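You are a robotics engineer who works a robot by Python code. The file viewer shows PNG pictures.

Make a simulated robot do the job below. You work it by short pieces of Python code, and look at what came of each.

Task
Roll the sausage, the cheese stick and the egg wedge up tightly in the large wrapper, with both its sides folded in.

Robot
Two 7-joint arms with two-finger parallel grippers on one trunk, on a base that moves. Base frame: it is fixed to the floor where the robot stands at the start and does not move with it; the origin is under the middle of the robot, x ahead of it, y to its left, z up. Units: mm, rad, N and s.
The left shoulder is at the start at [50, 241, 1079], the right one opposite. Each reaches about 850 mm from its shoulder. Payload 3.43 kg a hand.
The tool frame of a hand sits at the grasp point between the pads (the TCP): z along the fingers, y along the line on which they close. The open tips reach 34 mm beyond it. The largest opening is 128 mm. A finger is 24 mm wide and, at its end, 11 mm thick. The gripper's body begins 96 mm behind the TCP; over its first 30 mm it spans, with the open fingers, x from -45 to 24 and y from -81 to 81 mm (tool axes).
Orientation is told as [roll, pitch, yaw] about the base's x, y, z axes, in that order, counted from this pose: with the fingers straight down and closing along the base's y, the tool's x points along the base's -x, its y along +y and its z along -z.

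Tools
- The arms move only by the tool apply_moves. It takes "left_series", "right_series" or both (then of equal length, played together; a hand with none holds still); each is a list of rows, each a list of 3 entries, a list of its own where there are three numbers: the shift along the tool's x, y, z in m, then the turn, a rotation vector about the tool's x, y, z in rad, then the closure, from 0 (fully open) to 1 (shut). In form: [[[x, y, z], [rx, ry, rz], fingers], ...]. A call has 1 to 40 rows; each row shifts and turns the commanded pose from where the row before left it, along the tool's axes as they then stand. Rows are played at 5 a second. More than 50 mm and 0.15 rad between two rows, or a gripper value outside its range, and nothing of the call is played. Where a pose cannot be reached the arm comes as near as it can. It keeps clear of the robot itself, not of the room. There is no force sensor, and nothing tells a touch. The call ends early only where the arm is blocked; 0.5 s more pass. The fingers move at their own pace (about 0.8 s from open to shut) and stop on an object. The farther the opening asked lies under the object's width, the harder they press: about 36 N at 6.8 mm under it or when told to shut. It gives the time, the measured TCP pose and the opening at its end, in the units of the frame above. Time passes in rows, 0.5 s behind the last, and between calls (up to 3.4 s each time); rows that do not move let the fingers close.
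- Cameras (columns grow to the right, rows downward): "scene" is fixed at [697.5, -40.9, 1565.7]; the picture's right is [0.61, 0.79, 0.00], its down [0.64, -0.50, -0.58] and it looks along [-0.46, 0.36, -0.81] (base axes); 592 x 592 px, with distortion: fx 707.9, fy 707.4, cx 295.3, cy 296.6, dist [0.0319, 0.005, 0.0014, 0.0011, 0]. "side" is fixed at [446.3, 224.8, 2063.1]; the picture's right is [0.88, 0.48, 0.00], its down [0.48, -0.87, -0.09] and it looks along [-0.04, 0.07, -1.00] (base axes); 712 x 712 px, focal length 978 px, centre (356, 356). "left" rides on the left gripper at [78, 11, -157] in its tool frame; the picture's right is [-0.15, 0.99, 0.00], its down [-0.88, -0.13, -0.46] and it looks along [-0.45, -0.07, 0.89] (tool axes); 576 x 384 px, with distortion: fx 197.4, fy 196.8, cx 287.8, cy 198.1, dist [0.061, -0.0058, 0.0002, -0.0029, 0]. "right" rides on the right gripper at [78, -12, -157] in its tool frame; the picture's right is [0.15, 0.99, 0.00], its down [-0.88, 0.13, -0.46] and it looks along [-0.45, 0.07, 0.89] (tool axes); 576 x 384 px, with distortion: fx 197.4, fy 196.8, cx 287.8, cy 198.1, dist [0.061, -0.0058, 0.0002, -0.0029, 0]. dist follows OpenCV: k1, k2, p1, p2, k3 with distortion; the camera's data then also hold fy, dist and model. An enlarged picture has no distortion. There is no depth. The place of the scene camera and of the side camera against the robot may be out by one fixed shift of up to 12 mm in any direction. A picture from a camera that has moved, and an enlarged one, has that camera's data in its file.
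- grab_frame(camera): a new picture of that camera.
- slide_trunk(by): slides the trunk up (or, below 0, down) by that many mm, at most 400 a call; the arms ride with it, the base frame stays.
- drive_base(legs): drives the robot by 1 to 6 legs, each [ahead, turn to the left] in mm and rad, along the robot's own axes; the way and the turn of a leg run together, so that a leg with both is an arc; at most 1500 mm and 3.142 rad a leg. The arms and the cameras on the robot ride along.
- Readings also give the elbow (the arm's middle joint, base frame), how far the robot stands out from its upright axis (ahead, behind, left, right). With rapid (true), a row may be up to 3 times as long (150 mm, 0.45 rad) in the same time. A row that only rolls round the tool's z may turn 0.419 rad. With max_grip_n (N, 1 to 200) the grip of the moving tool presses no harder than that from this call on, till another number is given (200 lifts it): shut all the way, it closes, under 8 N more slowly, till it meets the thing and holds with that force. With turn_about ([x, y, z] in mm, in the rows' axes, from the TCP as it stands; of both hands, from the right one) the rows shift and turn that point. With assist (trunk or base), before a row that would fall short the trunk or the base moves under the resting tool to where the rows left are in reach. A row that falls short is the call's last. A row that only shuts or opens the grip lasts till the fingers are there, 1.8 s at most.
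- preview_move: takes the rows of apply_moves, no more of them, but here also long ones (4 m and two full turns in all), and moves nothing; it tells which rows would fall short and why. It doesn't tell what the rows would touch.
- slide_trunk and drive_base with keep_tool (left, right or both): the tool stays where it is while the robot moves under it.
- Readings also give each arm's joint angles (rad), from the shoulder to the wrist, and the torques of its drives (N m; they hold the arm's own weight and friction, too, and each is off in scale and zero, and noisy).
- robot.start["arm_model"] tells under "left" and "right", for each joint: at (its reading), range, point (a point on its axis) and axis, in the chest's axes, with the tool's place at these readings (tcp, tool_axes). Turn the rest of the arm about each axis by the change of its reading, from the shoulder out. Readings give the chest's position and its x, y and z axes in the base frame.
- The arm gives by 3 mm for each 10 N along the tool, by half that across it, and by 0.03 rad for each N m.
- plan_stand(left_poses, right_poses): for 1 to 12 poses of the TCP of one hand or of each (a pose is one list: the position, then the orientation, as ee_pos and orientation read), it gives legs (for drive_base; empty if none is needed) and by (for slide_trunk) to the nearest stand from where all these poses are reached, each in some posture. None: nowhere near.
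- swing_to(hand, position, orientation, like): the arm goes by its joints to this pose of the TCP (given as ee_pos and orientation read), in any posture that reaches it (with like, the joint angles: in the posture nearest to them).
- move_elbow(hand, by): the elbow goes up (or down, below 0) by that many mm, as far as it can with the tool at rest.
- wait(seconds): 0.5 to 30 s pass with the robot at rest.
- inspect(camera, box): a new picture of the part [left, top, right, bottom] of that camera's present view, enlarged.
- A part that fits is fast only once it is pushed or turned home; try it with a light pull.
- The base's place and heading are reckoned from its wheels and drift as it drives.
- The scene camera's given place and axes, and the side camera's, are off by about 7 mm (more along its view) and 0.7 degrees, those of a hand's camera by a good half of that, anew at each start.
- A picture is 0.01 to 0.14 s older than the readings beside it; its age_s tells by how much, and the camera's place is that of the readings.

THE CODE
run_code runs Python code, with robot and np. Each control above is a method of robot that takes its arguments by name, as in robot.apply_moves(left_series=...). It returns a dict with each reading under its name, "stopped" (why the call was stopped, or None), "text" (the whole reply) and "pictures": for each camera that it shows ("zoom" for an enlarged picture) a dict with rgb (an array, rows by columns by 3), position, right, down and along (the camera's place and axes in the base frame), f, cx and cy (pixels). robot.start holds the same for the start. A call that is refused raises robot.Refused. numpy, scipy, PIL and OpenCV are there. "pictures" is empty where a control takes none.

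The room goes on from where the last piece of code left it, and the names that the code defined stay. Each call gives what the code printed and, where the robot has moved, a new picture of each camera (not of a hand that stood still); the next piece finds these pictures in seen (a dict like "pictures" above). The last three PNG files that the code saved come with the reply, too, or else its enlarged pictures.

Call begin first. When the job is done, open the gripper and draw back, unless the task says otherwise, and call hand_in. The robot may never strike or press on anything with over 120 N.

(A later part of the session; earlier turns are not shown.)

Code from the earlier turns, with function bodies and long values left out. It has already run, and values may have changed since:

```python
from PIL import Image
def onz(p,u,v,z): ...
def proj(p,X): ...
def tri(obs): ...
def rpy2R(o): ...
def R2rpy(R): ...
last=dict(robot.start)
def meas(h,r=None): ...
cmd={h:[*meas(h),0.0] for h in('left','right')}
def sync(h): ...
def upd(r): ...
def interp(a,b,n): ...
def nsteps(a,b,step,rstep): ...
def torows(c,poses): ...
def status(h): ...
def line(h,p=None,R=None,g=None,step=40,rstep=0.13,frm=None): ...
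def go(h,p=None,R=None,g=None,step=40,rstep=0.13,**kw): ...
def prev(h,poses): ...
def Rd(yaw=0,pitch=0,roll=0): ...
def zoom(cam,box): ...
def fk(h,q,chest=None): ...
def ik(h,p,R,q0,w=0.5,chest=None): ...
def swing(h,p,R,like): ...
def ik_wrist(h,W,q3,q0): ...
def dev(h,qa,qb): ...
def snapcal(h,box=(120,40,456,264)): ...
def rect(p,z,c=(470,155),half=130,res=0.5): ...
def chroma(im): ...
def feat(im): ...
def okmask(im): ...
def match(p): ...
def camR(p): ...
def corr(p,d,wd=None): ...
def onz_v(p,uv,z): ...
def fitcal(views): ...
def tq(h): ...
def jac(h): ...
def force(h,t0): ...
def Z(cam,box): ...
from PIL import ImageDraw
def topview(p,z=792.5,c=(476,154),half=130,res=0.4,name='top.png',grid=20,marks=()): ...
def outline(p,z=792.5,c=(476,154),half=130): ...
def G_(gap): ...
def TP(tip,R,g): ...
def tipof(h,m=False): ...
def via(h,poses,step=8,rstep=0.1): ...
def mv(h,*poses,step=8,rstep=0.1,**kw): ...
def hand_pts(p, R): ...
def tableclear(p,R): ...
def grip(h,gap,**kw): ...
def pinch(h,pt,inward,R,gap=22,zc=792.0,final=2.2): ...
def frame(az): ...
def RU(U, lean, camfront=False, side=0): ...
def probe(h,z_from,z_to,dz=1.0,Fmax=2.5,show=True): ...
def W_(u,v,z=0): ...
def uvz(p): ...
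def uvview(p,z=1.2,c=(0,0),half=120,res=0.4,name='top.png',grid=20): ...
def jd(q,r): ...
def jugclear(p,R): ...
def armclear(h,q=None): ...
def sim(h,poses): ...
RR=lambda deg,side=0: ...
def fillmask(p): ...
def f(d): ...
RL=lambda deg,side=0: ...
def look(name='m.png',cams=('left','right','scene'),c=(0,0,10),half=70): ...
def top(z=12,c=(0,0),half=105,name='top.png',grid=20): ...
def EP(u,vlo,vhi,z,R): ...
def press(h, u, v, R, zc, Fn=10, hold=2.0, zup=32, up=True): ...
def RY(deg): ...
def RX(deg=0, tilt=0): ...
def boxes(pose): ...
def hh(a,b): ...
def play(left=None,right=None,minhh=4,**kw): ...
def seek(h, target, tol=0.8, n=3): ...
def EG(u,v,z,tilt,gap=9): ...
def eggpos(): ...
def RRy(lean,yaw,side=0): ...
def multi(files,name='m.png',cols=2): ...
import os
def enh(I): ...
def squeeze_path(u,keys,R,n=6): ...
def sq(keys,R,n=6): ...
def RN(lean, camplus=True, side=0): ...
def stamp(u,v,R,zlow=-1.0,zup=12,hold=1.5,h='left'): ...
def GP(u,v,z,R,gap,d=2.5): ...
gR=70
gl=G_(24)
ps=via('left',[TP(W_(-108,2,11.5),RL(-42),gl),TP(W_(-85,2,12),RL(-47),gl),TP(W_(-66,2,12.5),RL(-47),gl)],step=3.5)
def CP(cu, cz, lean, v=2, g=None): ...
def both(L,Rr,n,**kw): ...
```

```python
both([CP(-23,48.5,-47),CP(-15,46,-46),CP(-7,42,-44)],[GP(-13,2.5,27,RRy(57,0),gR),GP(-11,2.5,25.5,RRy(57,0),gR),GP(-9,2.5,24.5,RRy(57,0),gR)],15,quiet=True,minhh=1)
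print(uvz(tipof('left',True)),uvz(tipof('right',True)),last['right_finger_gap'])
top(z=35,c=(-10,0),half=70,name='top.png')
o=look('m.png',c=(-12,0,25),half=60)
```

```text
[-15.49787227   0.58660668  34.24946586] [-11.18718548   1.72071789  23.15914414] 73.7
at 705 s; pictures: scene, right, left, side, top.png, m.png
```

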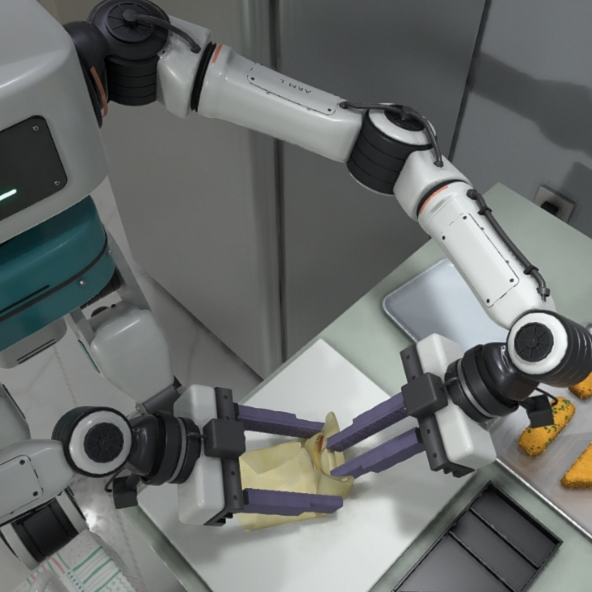

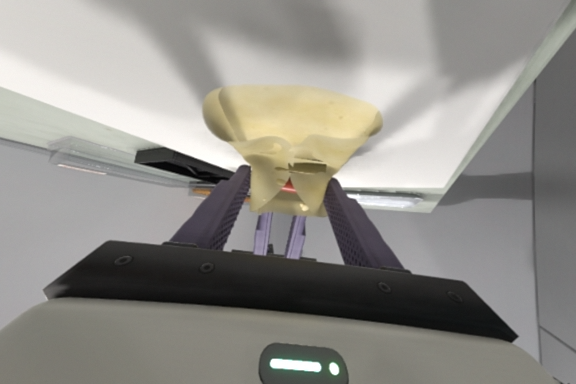

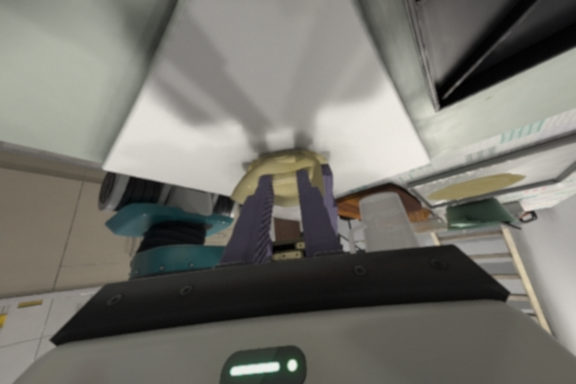

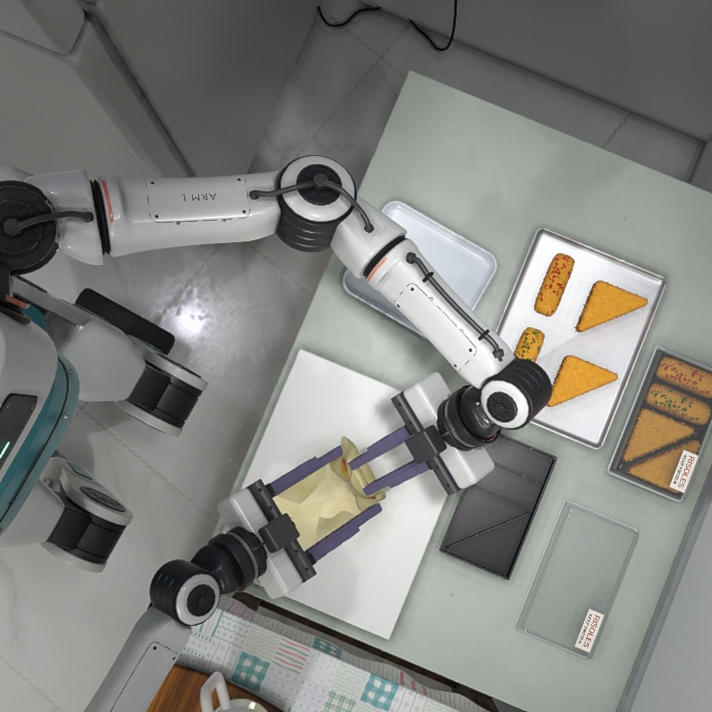

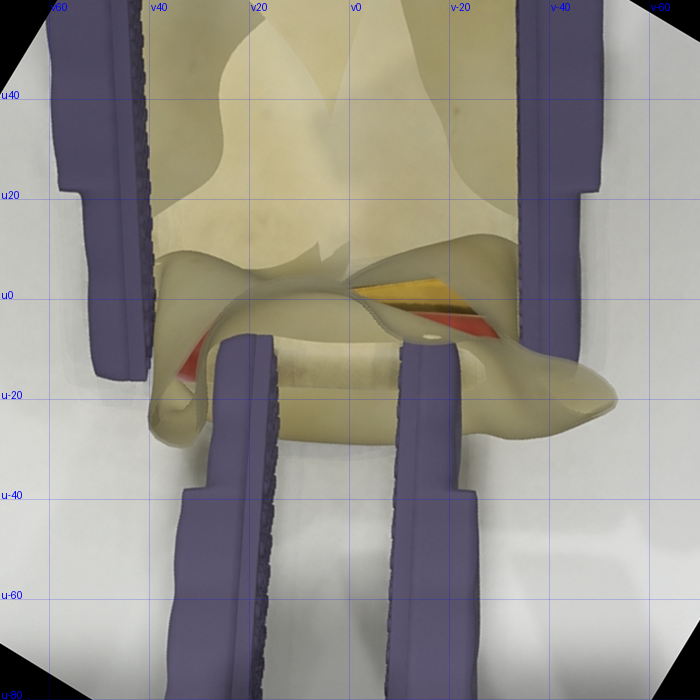

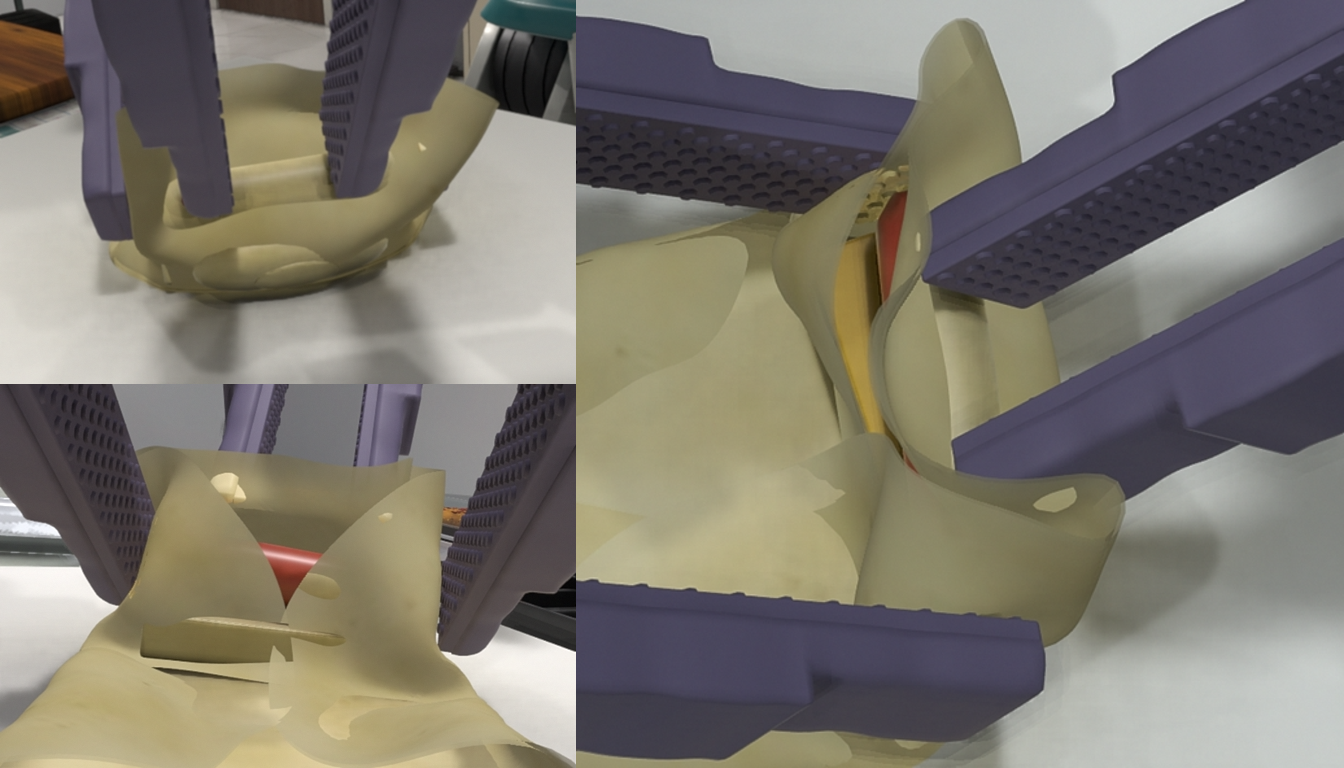

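```python
def LT(u,z,lean,v=2,g=None): return TP(W_(u+1.3,v,z+0.8),RL(lean),gl if g is None else g)
both([LT(-11.5,34.8,-36),LT(-7.5,34.8,-29),LT(-3.8,34.5,-22)],[GP(-7.7,2.5,24,RRy(57,0),gR),GP(-6.3,2.5,23.2,RRy(57,0),gR),GP(-5,2.5,22.3,RRy(57,0),gR)],12,quiet=True,minhh=1)
print(uvz(tipof('left',True)),uvz(tipof('right',True)),last['right_finger_gap'])
top(z=30,c=(0,0),half=70,name='top.png')
o=look('m.png',c=(-5,0,22),half=60)
```

```text
[-5.52880376  1.813208   33.18899509] [-6.41686608  2.85828233 20.45914414] 73.7
at 708 s; pictures: scene, right, left, side, top.png, m.png
```

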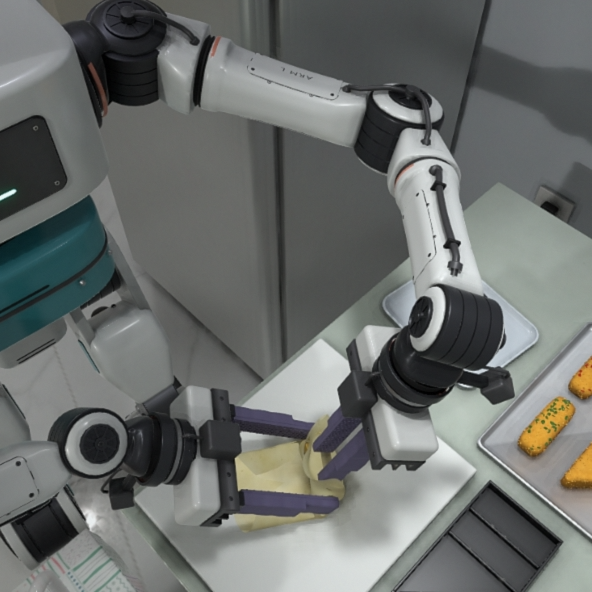

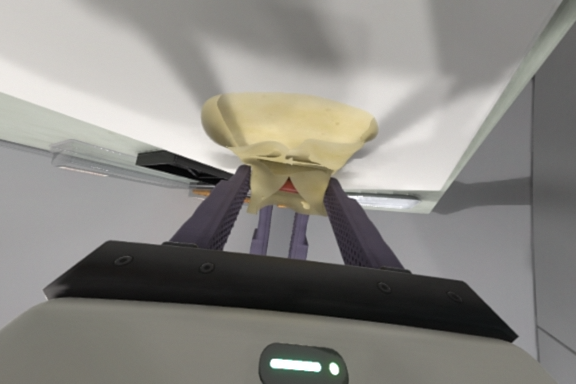

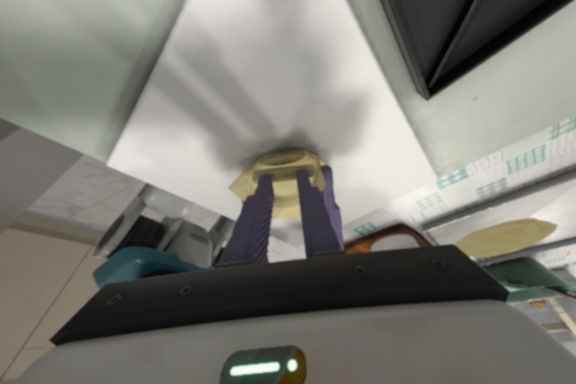

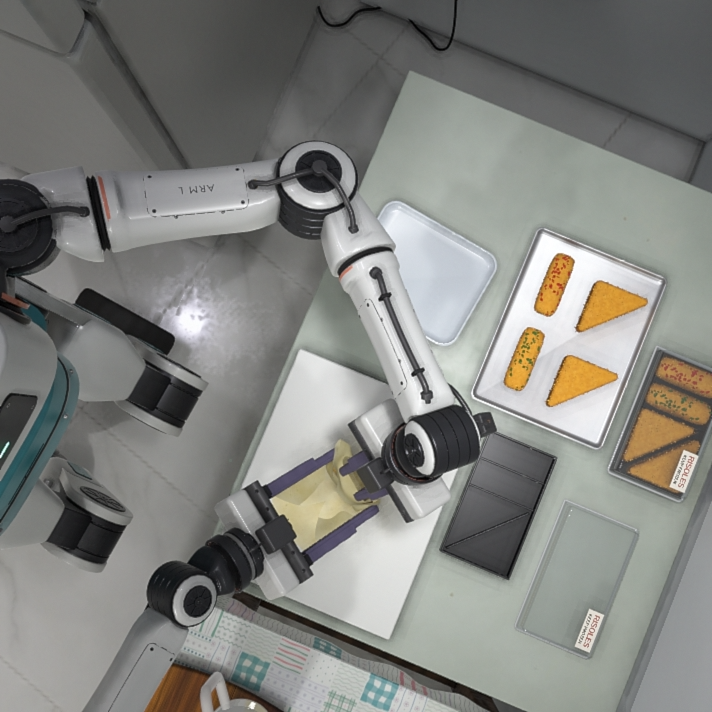

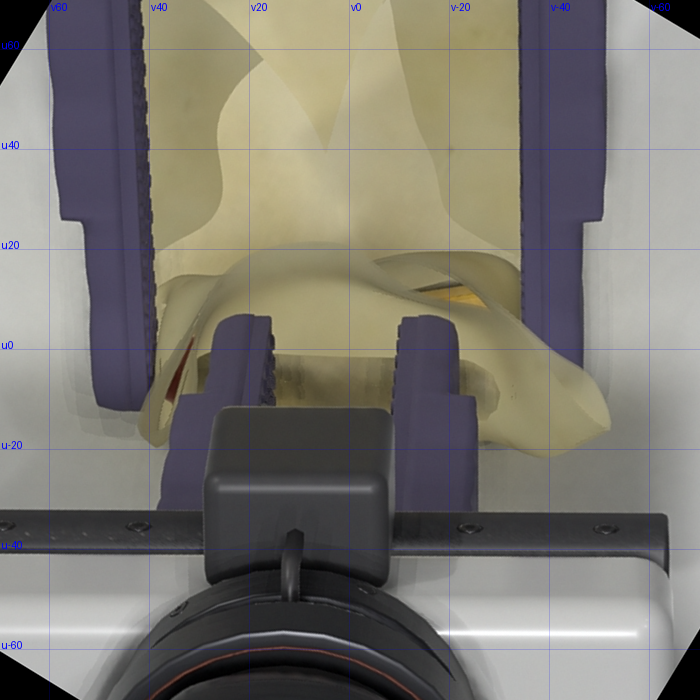

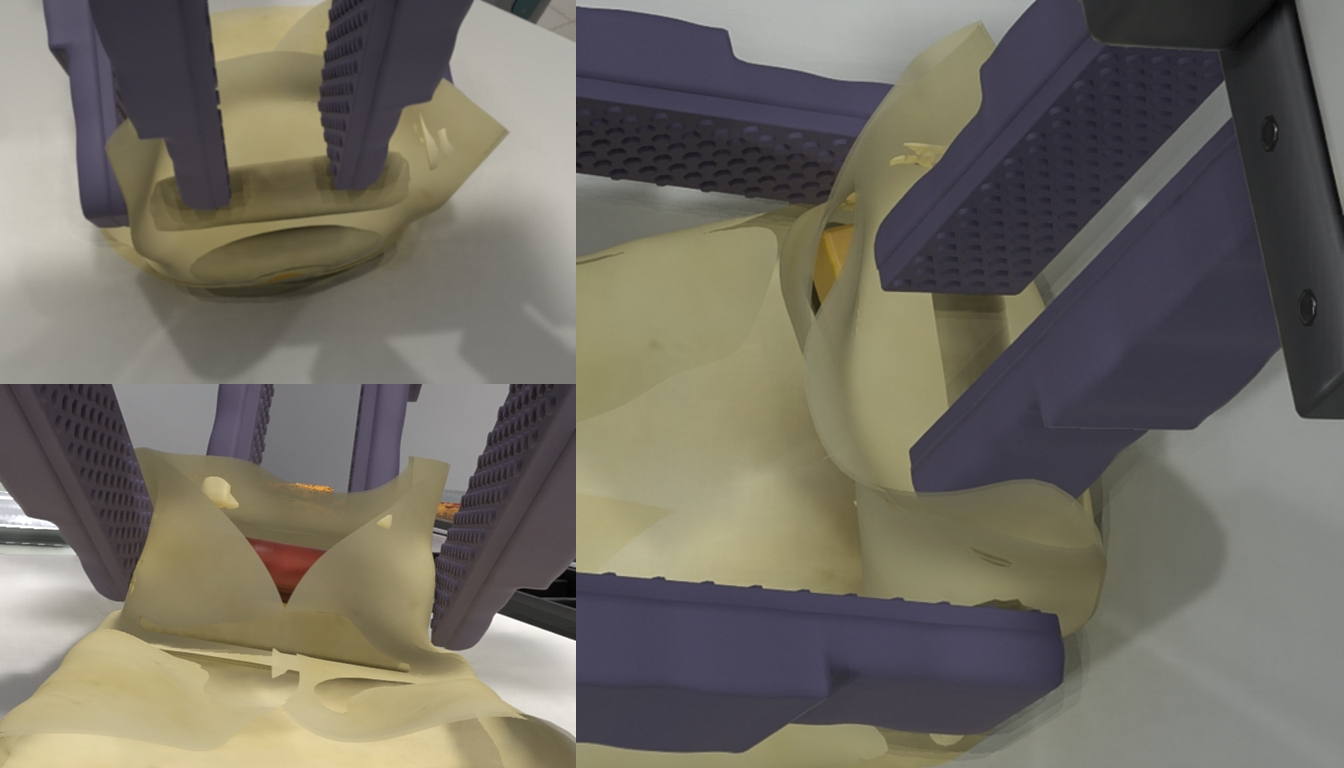

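```python
R=RRy(57,0)
play(right=[GP(-5,2.5,22.3,R,x) for x in (78,82,86,88,88,88)],max_grip_n=200,quiet=True,minhh=1)
print(last['right_finger_gap'])
ps=via('right',[GP(20,2.5,30,R,88),GP(50,2.5,45,RRy(45,0),88)],step=4)
print(sim('right',ps))
play(right=ps,quiet=True,minhh=1)
top(z=25,c=(10,0),half=80,name='top.png')
o=look('m.png',c=(0,0,20),half=60)
```

```text
90.9
(22, array([ 1.73,  0.32, -1.91,  1.95, -2.19,  0.65, -2.18]), 0.0, array([ 346., -321., 1120.]))
at 714 s; pictures: scene, right, side, top.png, m.png
```

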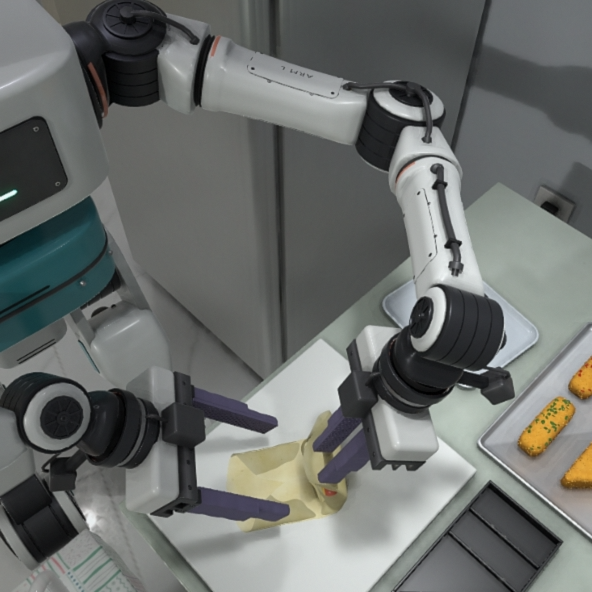

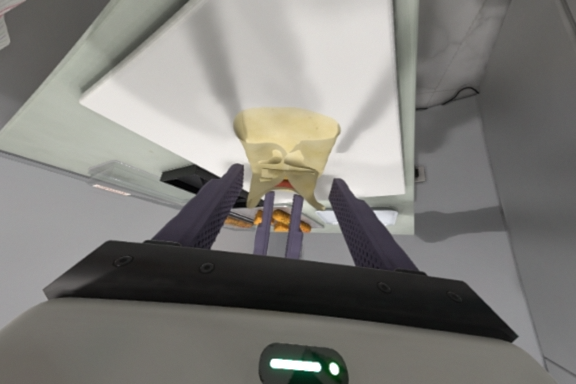

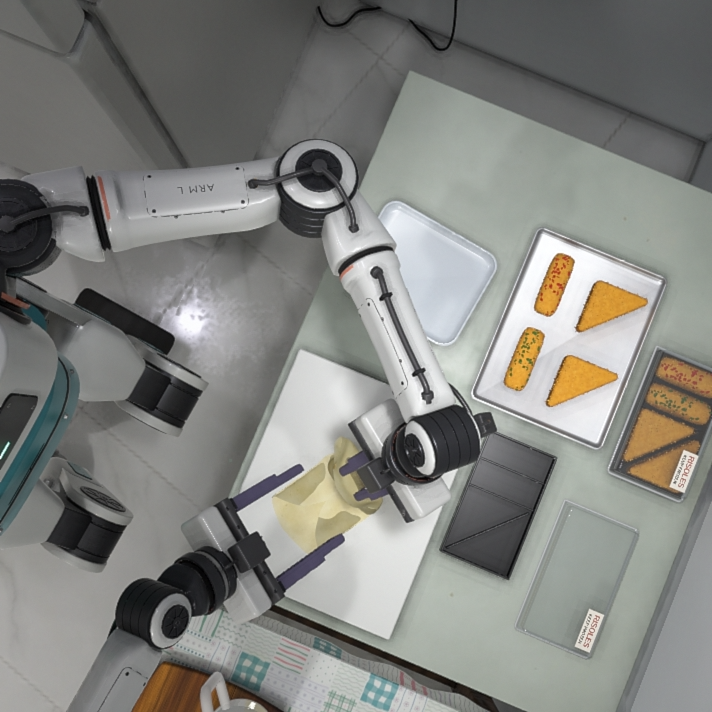

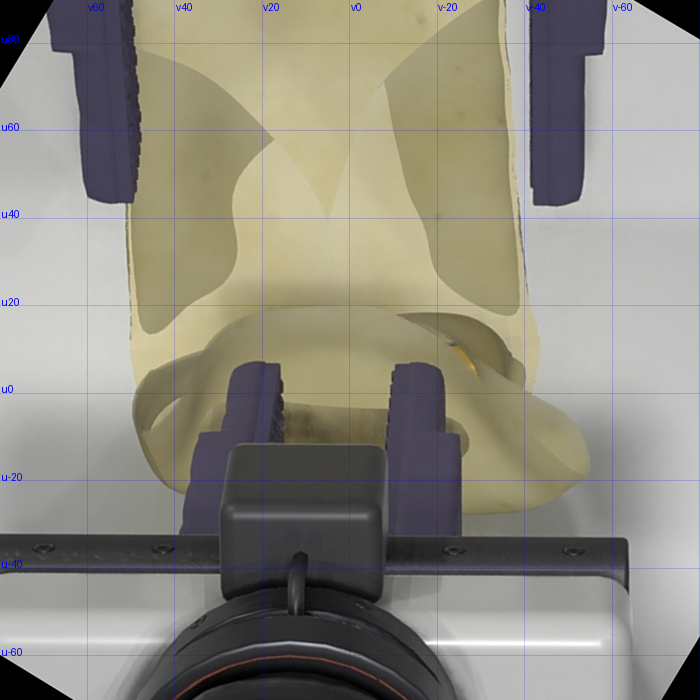

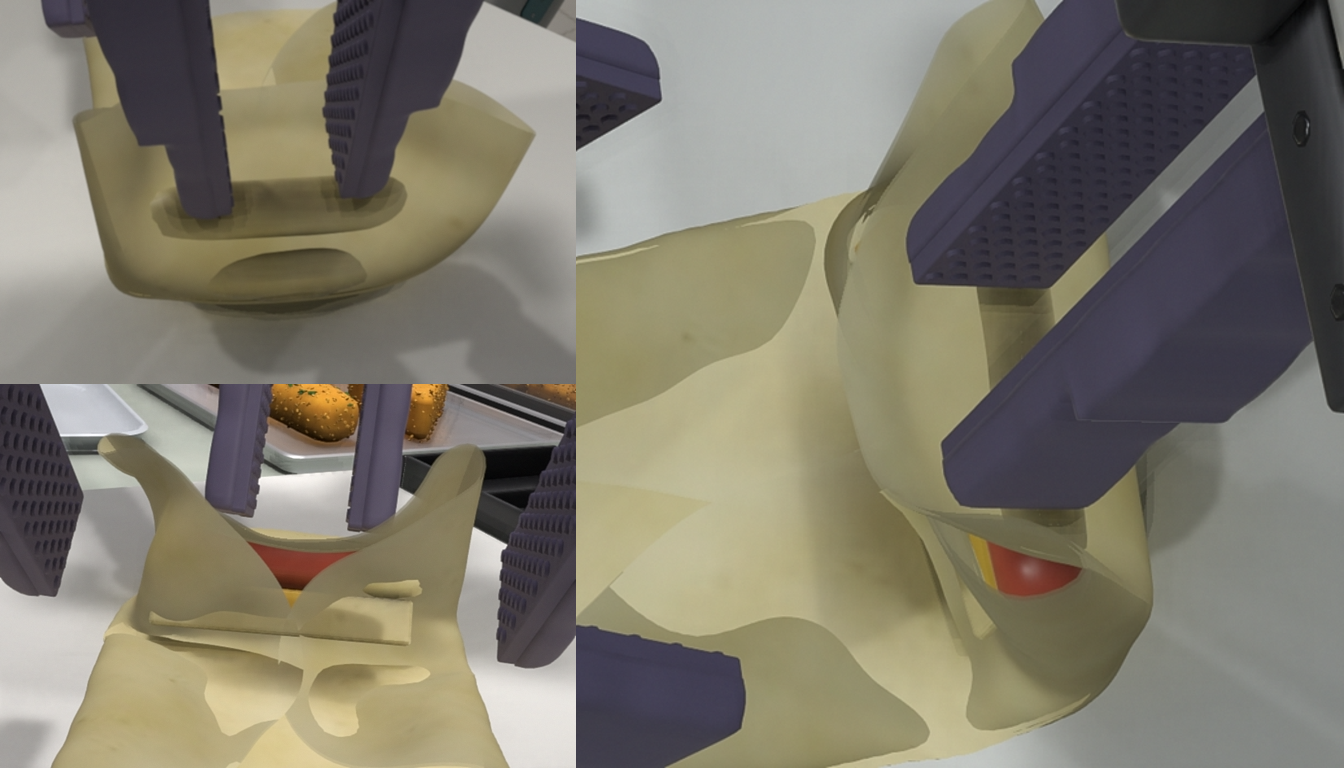

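```python
def RC(cu,cz,lean,gap,v=3,yaw=0):
    # right pose from the place of the fingertip's lower (front) corner
    a=np.radians(lean)
    return TP(W_(cu-12*np.cos(a),v,cz+12*np.sin(a)),RRy(lean,yaw),G_(gap))
for l in (52,55,58):
    print(l,[round(hh(RC(cu,cz,l,72),cmd['left']),1) for cu,cz in((-14,60),(-10,50),(-4,40),(4,30),(12,20))])
for ll in (-30,-36):
  for l in (50,55):
    print(ll,l,[round(hh(RC(cu,cz,l,72),LT(-8,33,ll)),1) for cu,cz in((-14,60),(-10,50),(-4,40),(4,30),(12,20))])
```

```text
52 [np.float64(1.0), np.float64(1.0), np.float64(2.8), np.float64(6.5), np.float64(12.0)]
55 [np.float64(4.0), np.float64(4.0), np.float64(4.0), np.float64(7.6), np.float64(12.0)]
58 [np.float64(4.0), np.float64(4.0), np.float64(4.0), np.float64(8.3), np.float64(12.0)]
-30 50 [np.float64(4.0), np.float64(4.0), np.float64(4.0), np.float64(10.0), np.float64(12.0)]
-30 55 [np.float64(4.0), np.float64(4.0), np.float64(4.0), np.float64(10.8), np.float64(12.0)]
-36 50 [np.float64(4.0), np.float64(4.0), np.float64(4.0), np.float64(11.5), np.float64(12.0)]
-36 55 [np.float64(4.0), np.float64(4.0), np.float64(4.0), np.float64(12.0), np.float64(12.0)]
at 714 s; pictures: none, as the robot has not moved
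```

```python
mv('right',RC(35,66,55,72),step=8,quiet=True);grip('right',72)
ps=via('right',[RC(-14,62,55,72)],step=6);print(sim('right',ps))
play(right=ps,quiet=True,minhh=2)
o=look('m0.png',cams=('left','right'),c=(-8,0,35),half=60)
mv('right',RC(-12,50,55,72),RC(-5,40,55,72),RC(2,32,55,72),step=2.5,quiet=True,minhh=2)
print(uvz(tipof('right',True)))
top(z=28,c=(0,0),half=70,name='top.png')
o=look('m.png',c=(0,0,22),half=60)
```

```text
right gap 71.5
(51, array([ 1.66,  0.22, -1.85,  1.8 , -2.38,  0.57, -2.08]), 0.0, array([ 355., -291., 1098.]))
[-4.03295409  2.61016142 41.16130223]
at 721 s; pictures: scene, right, side, m0.png, top.png, m.png
```

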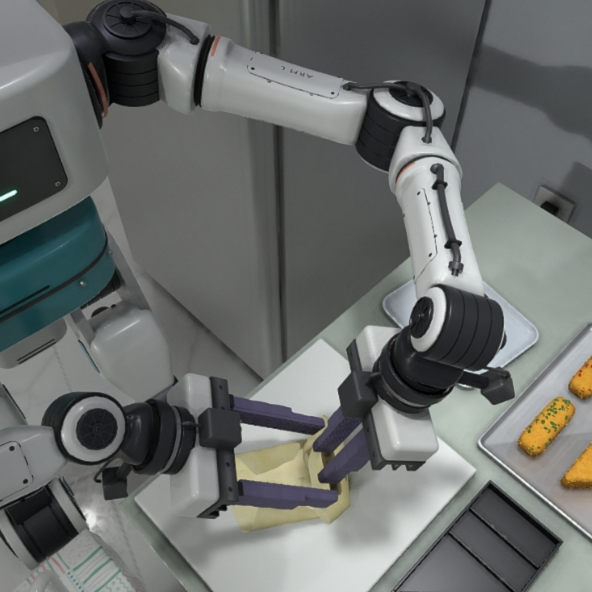

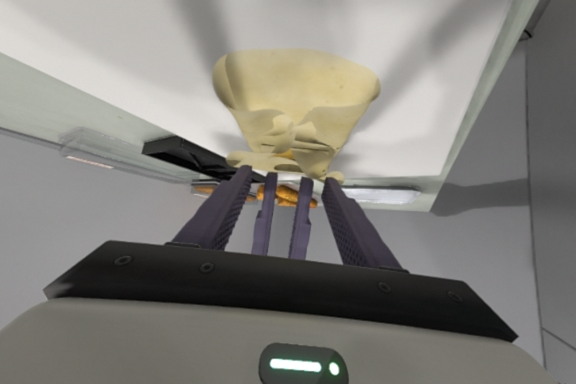

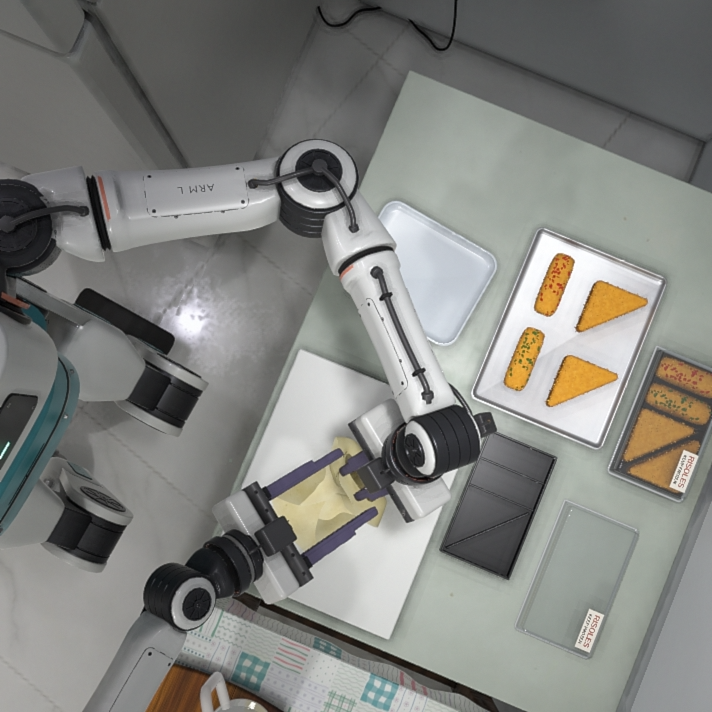

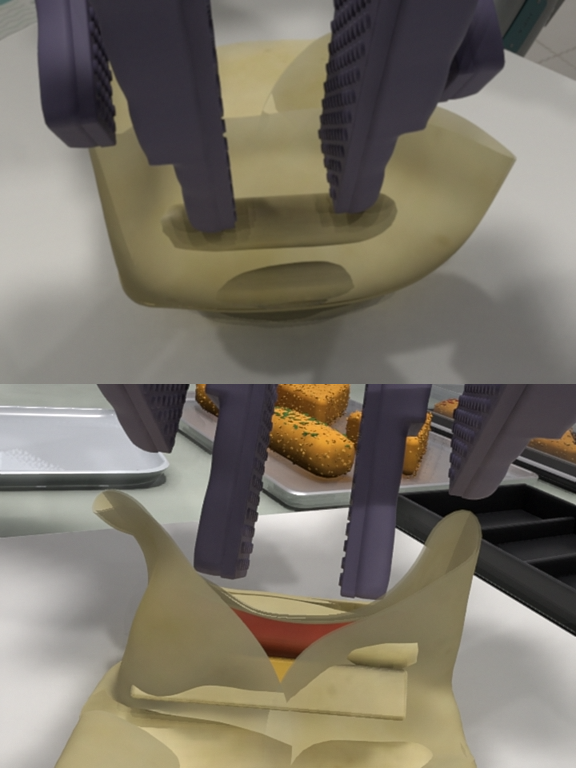

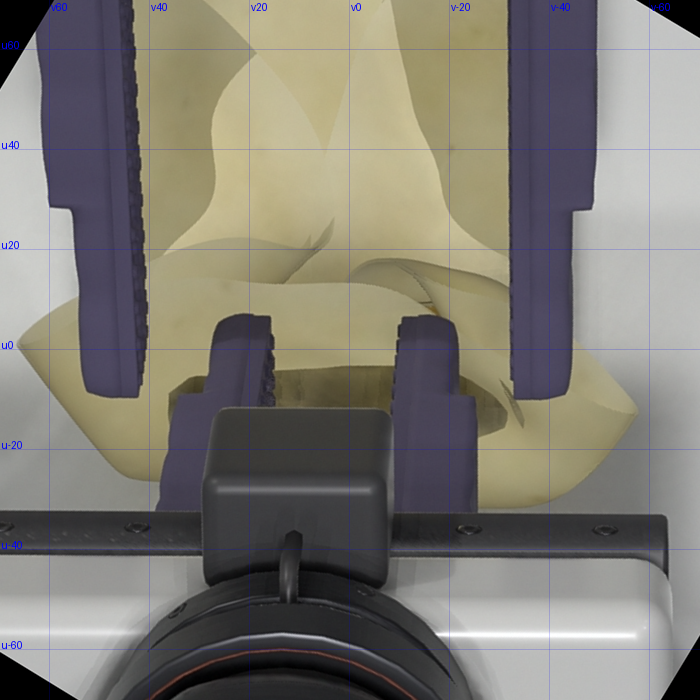

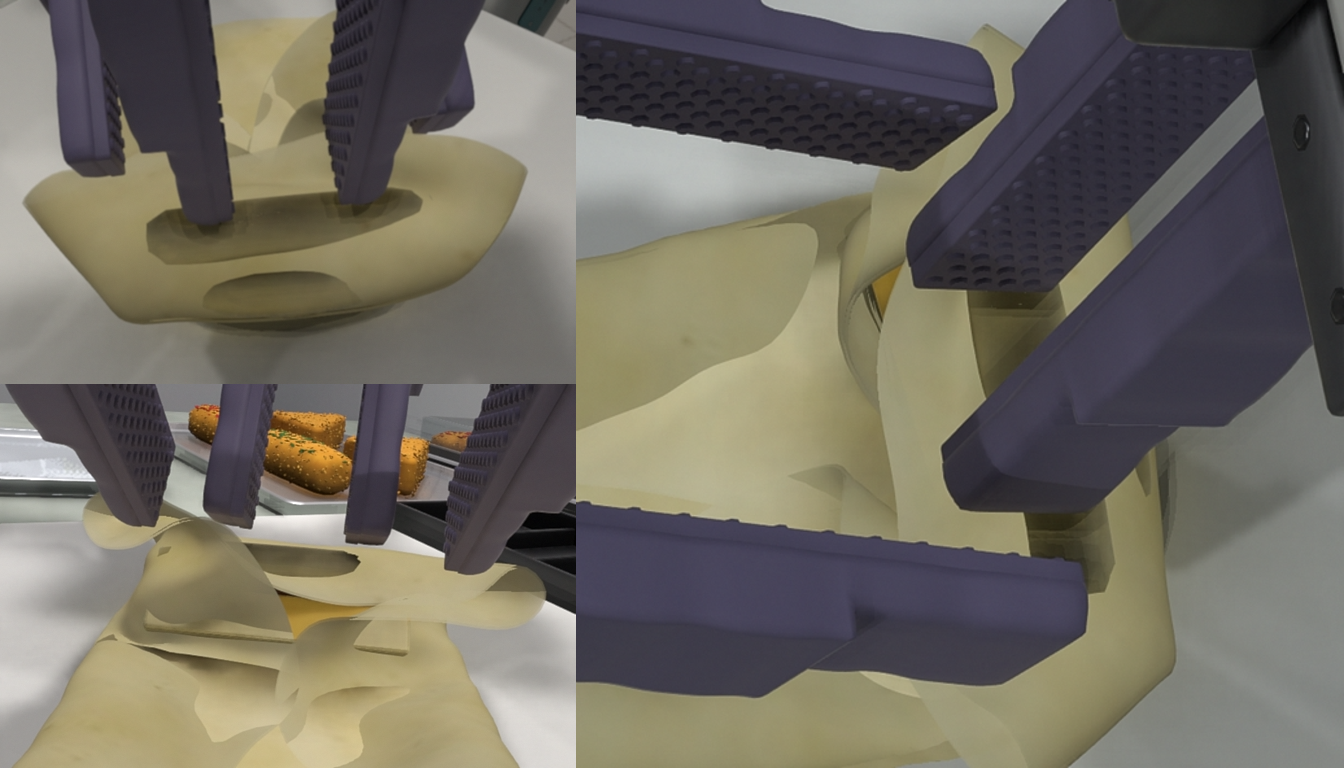

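```python
def marks(p,pts,name=None,col='blue',rot=True):
    I=Image.fromarray(p['rgb']);flip=rot and np.array(p['down'])[2]>0.25
    if flip: I=I.rotate(180)
    d=ImageDraw.Draw(I);Wd,H=I.size
    for lab,q in pts:
        x,y=proj(p,W_(*q))[0]
        if flip: x,y=Wd-1-x,H-1-y
        d.ellipse([x-1.5,y-1.5,x+1.5,y+1.5],fill=col);d.text((x+3,y-5),lab,fill=col)
    if name: I.save(name)
    return I
o=look('m.png',cams=('left','right'),c=(-5,3,18),half=42);os.remove('m.png')
marks(o['left'],[(f'{u},{z}',(u,2,z)) for u,z in((-10,28),(-17,21),(-24,18),(-28,10),(-22,10),(-31,10),(-25,0),(-15,0))],'a.png')
marks(o['right'],[(f'{u},{z}',(u,-8,z)) for u,z in((13,2.4),(13,13.4),(13,20),(-3,21),(-10,28))]+[(f'{u},{z}',(u,30,z)) for u,z in((13,2.4),(13,13.4))],'b.png')
multi(['a.png','b.png'],'m2.png')
print(uvz(o['left']['position']),uvz(o['right']['position']))
```

```text
[-146.53014434   15.10182639  178.99534427] [192.54109689  13.3602915   85.32040434]
at 721 s; pictures: m2.png
```

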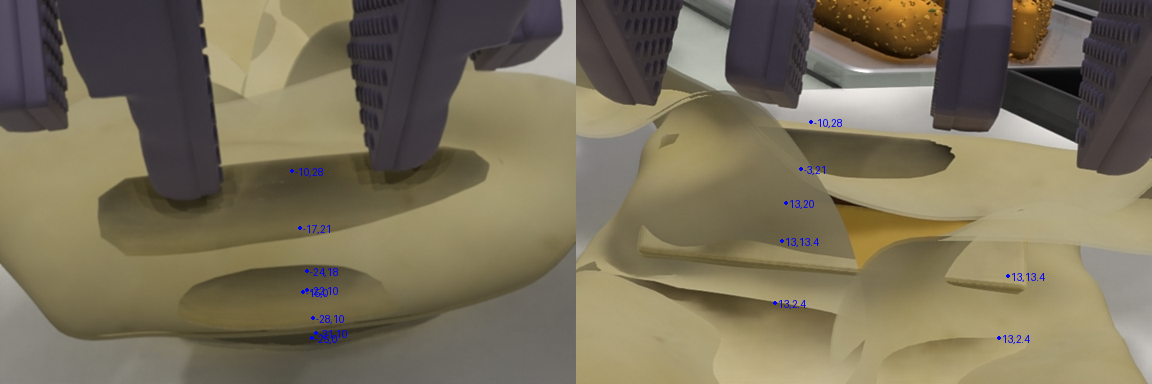

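```python
t=uvz(tipof('left'));print(t)
Rl=RL(-22)
play(left=[TP(W_(t[0],2.5,t[2]+2),Rl,G_(24))]+[TP(W_(t[0],2.5,t[2]+2),Rl,G_(x)) for x in (20,16,12,8,4,3,3)],quiet=True,minhh=1)
gl=G_(3)
mv('left',TP(W_(t[0]+1,2.5,t[2]-1.5),Rl,gl),step=1.5,quiet=True,minhh=1)
print(uvz(tipof('left',True)),last['left_finger_gap'])
mv('right',RC(-4,42,55,72),RC(-6,64,55,72),step=3,quiet=True,minhh=1)
mv('right',RC(8,64,55,118,v=-1),step=8,quiet=True,minhh=1);grip('right',118)
top(z=40,c=(0,0),half=75,name='top.png')
o=look('m.png',c=(0,0,30),half=62)
```

```text
[-2.5  2.  35.3]
[-3.03759861  2.98194669 33.60081176] 3.2
right gap 118.3
at 729 s; pictures: scene, right, left, side, top.png, m.png
```

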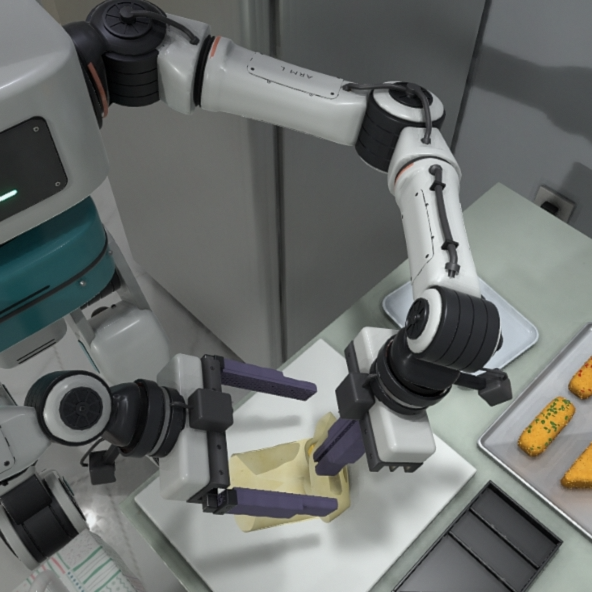

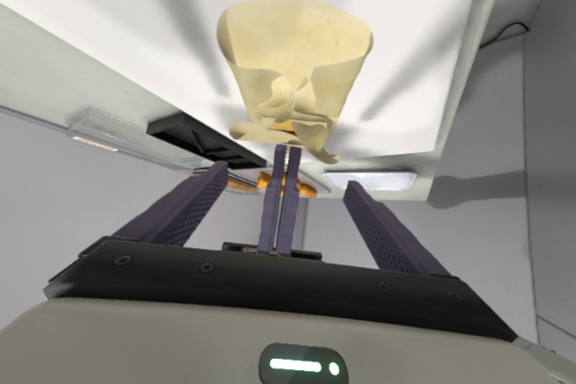

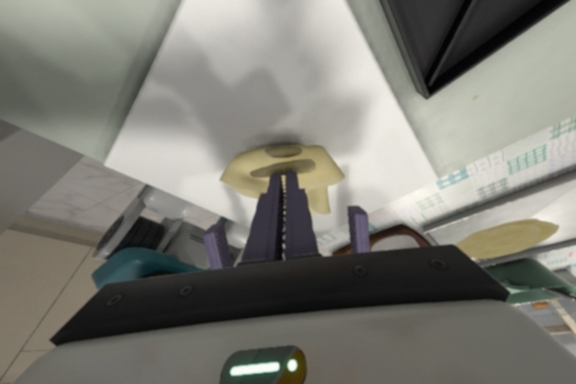

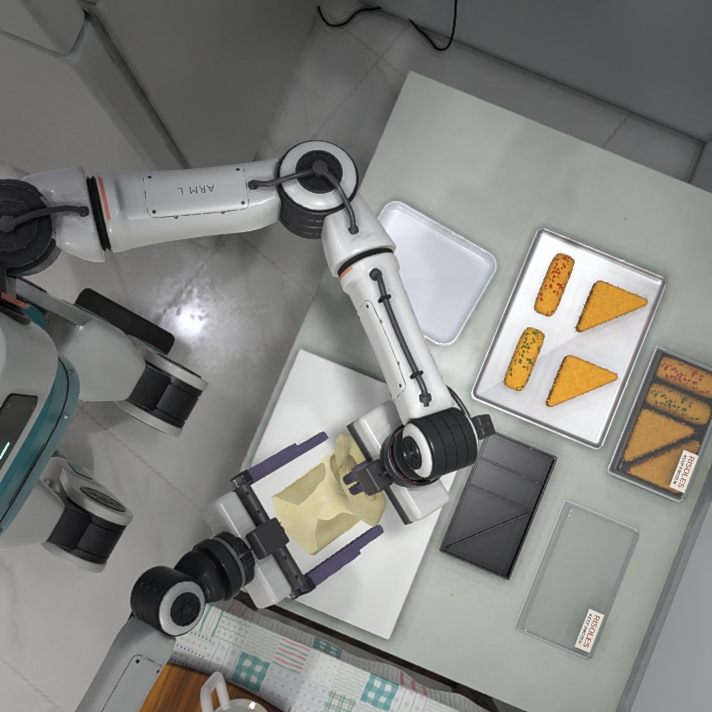

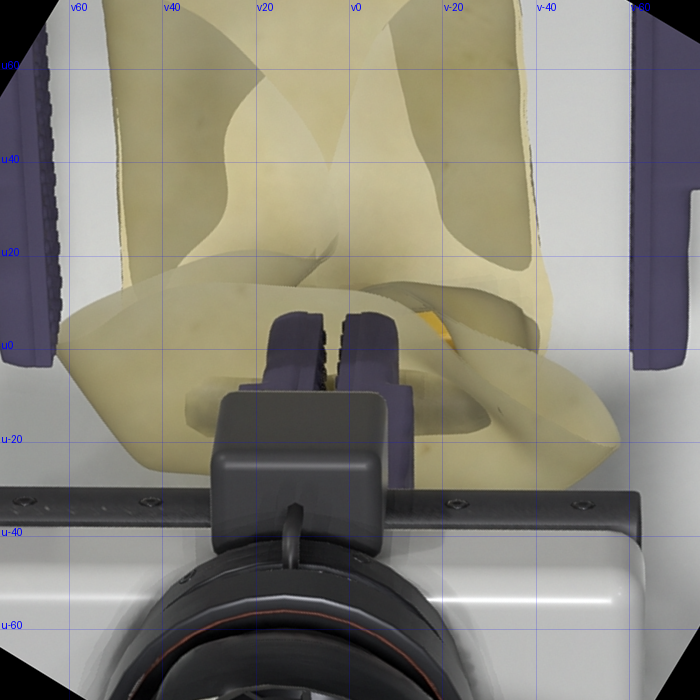

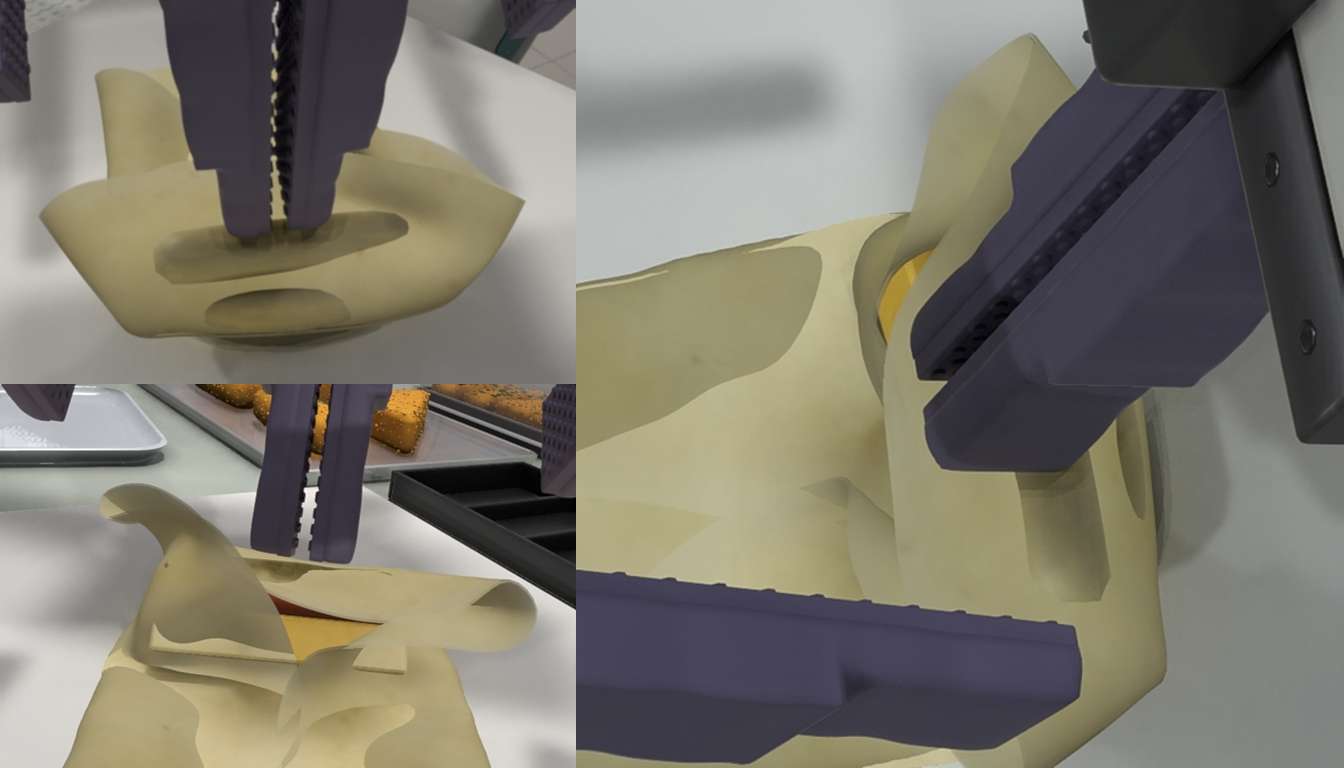

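```python
mv('right',RC(12,66,55,40,v=-1),step=8,quiet=True,minhh=1);grip('right',40)
keys=[RC(-8,58,55,40,v=-1),RC(-7,42,55,40,v=-1),RC(-4,32,55,40,v=-1),RC(3,26,55,40,v=-1),RC(9,21,55,40,v=-1)]
print([round(hh(k,cmd['left']),1) for k in keys])
```

```text
right gap 40.4
[np.float64(0.0), np.float64(0.0), np.float64(0.0), np.float64(4.0), np.float64(4.0)]
at 730 s; pictures: scene, right, side
```

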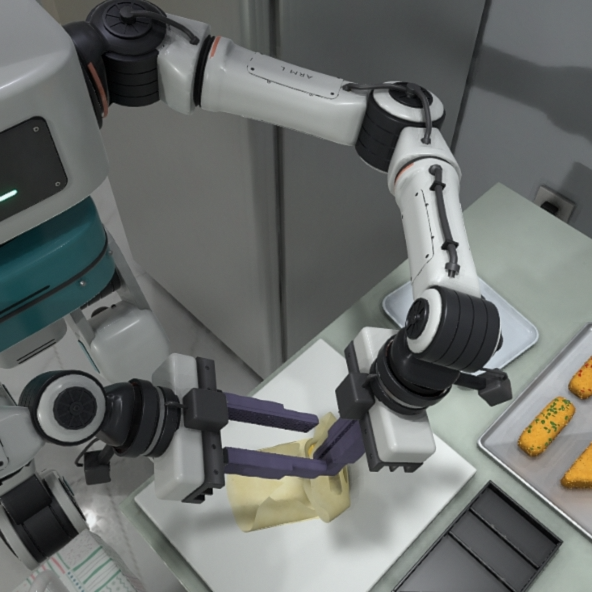

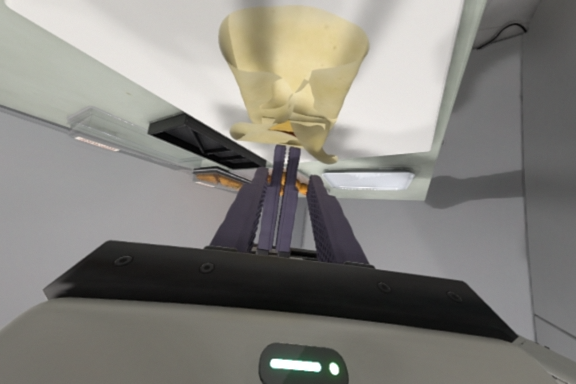

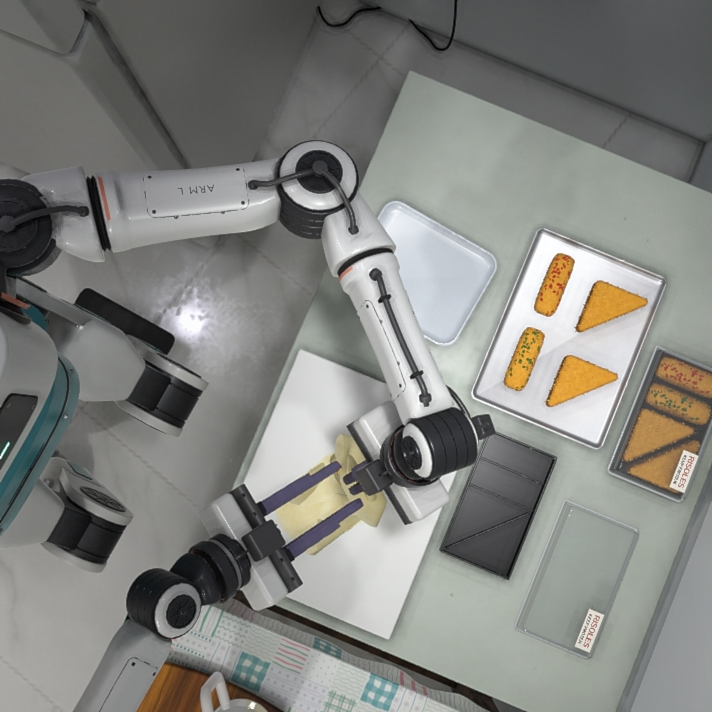

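```python
mv('right',RC(12,66,55,50,v=2),step=8,quiet=True,minhh=1);grip('right',50)
keys=[RC(-8,58,55,50,v=2),RC(-8,42,55,50,v=2),RC(-5,32,55,50,v=2),RC(2,26,55,50,v=2),RC(9,20.5,55,50,v=2)]
print([round(hh(k,cmd['left']),1) for k in keys])
mv('right',*keys[:3],step=3,quiet=True,minhh=1)
o=look('m0.png',cams=('left','right'),c=(0,0,25),half=60)
mv('right',*keys[3:],step=2.2,quiet=True,minhh=1)
print(uvz(tipof('right',True)))
top(z=25,c=(0,0),half=75,name='top.png')
o=look('m.png',c=(0,0,20),half=62)
```

```text
right gap 50.3
[np.float64(4.0), np.float64(4.0), np.float64(4.0), np.float64(7.9), np.float64(12.0)]
[ 2.32139717  2.55490747 29.04481093]
at 738 s; pictures: scene, right, side, m0.png, top.png, m.png
```

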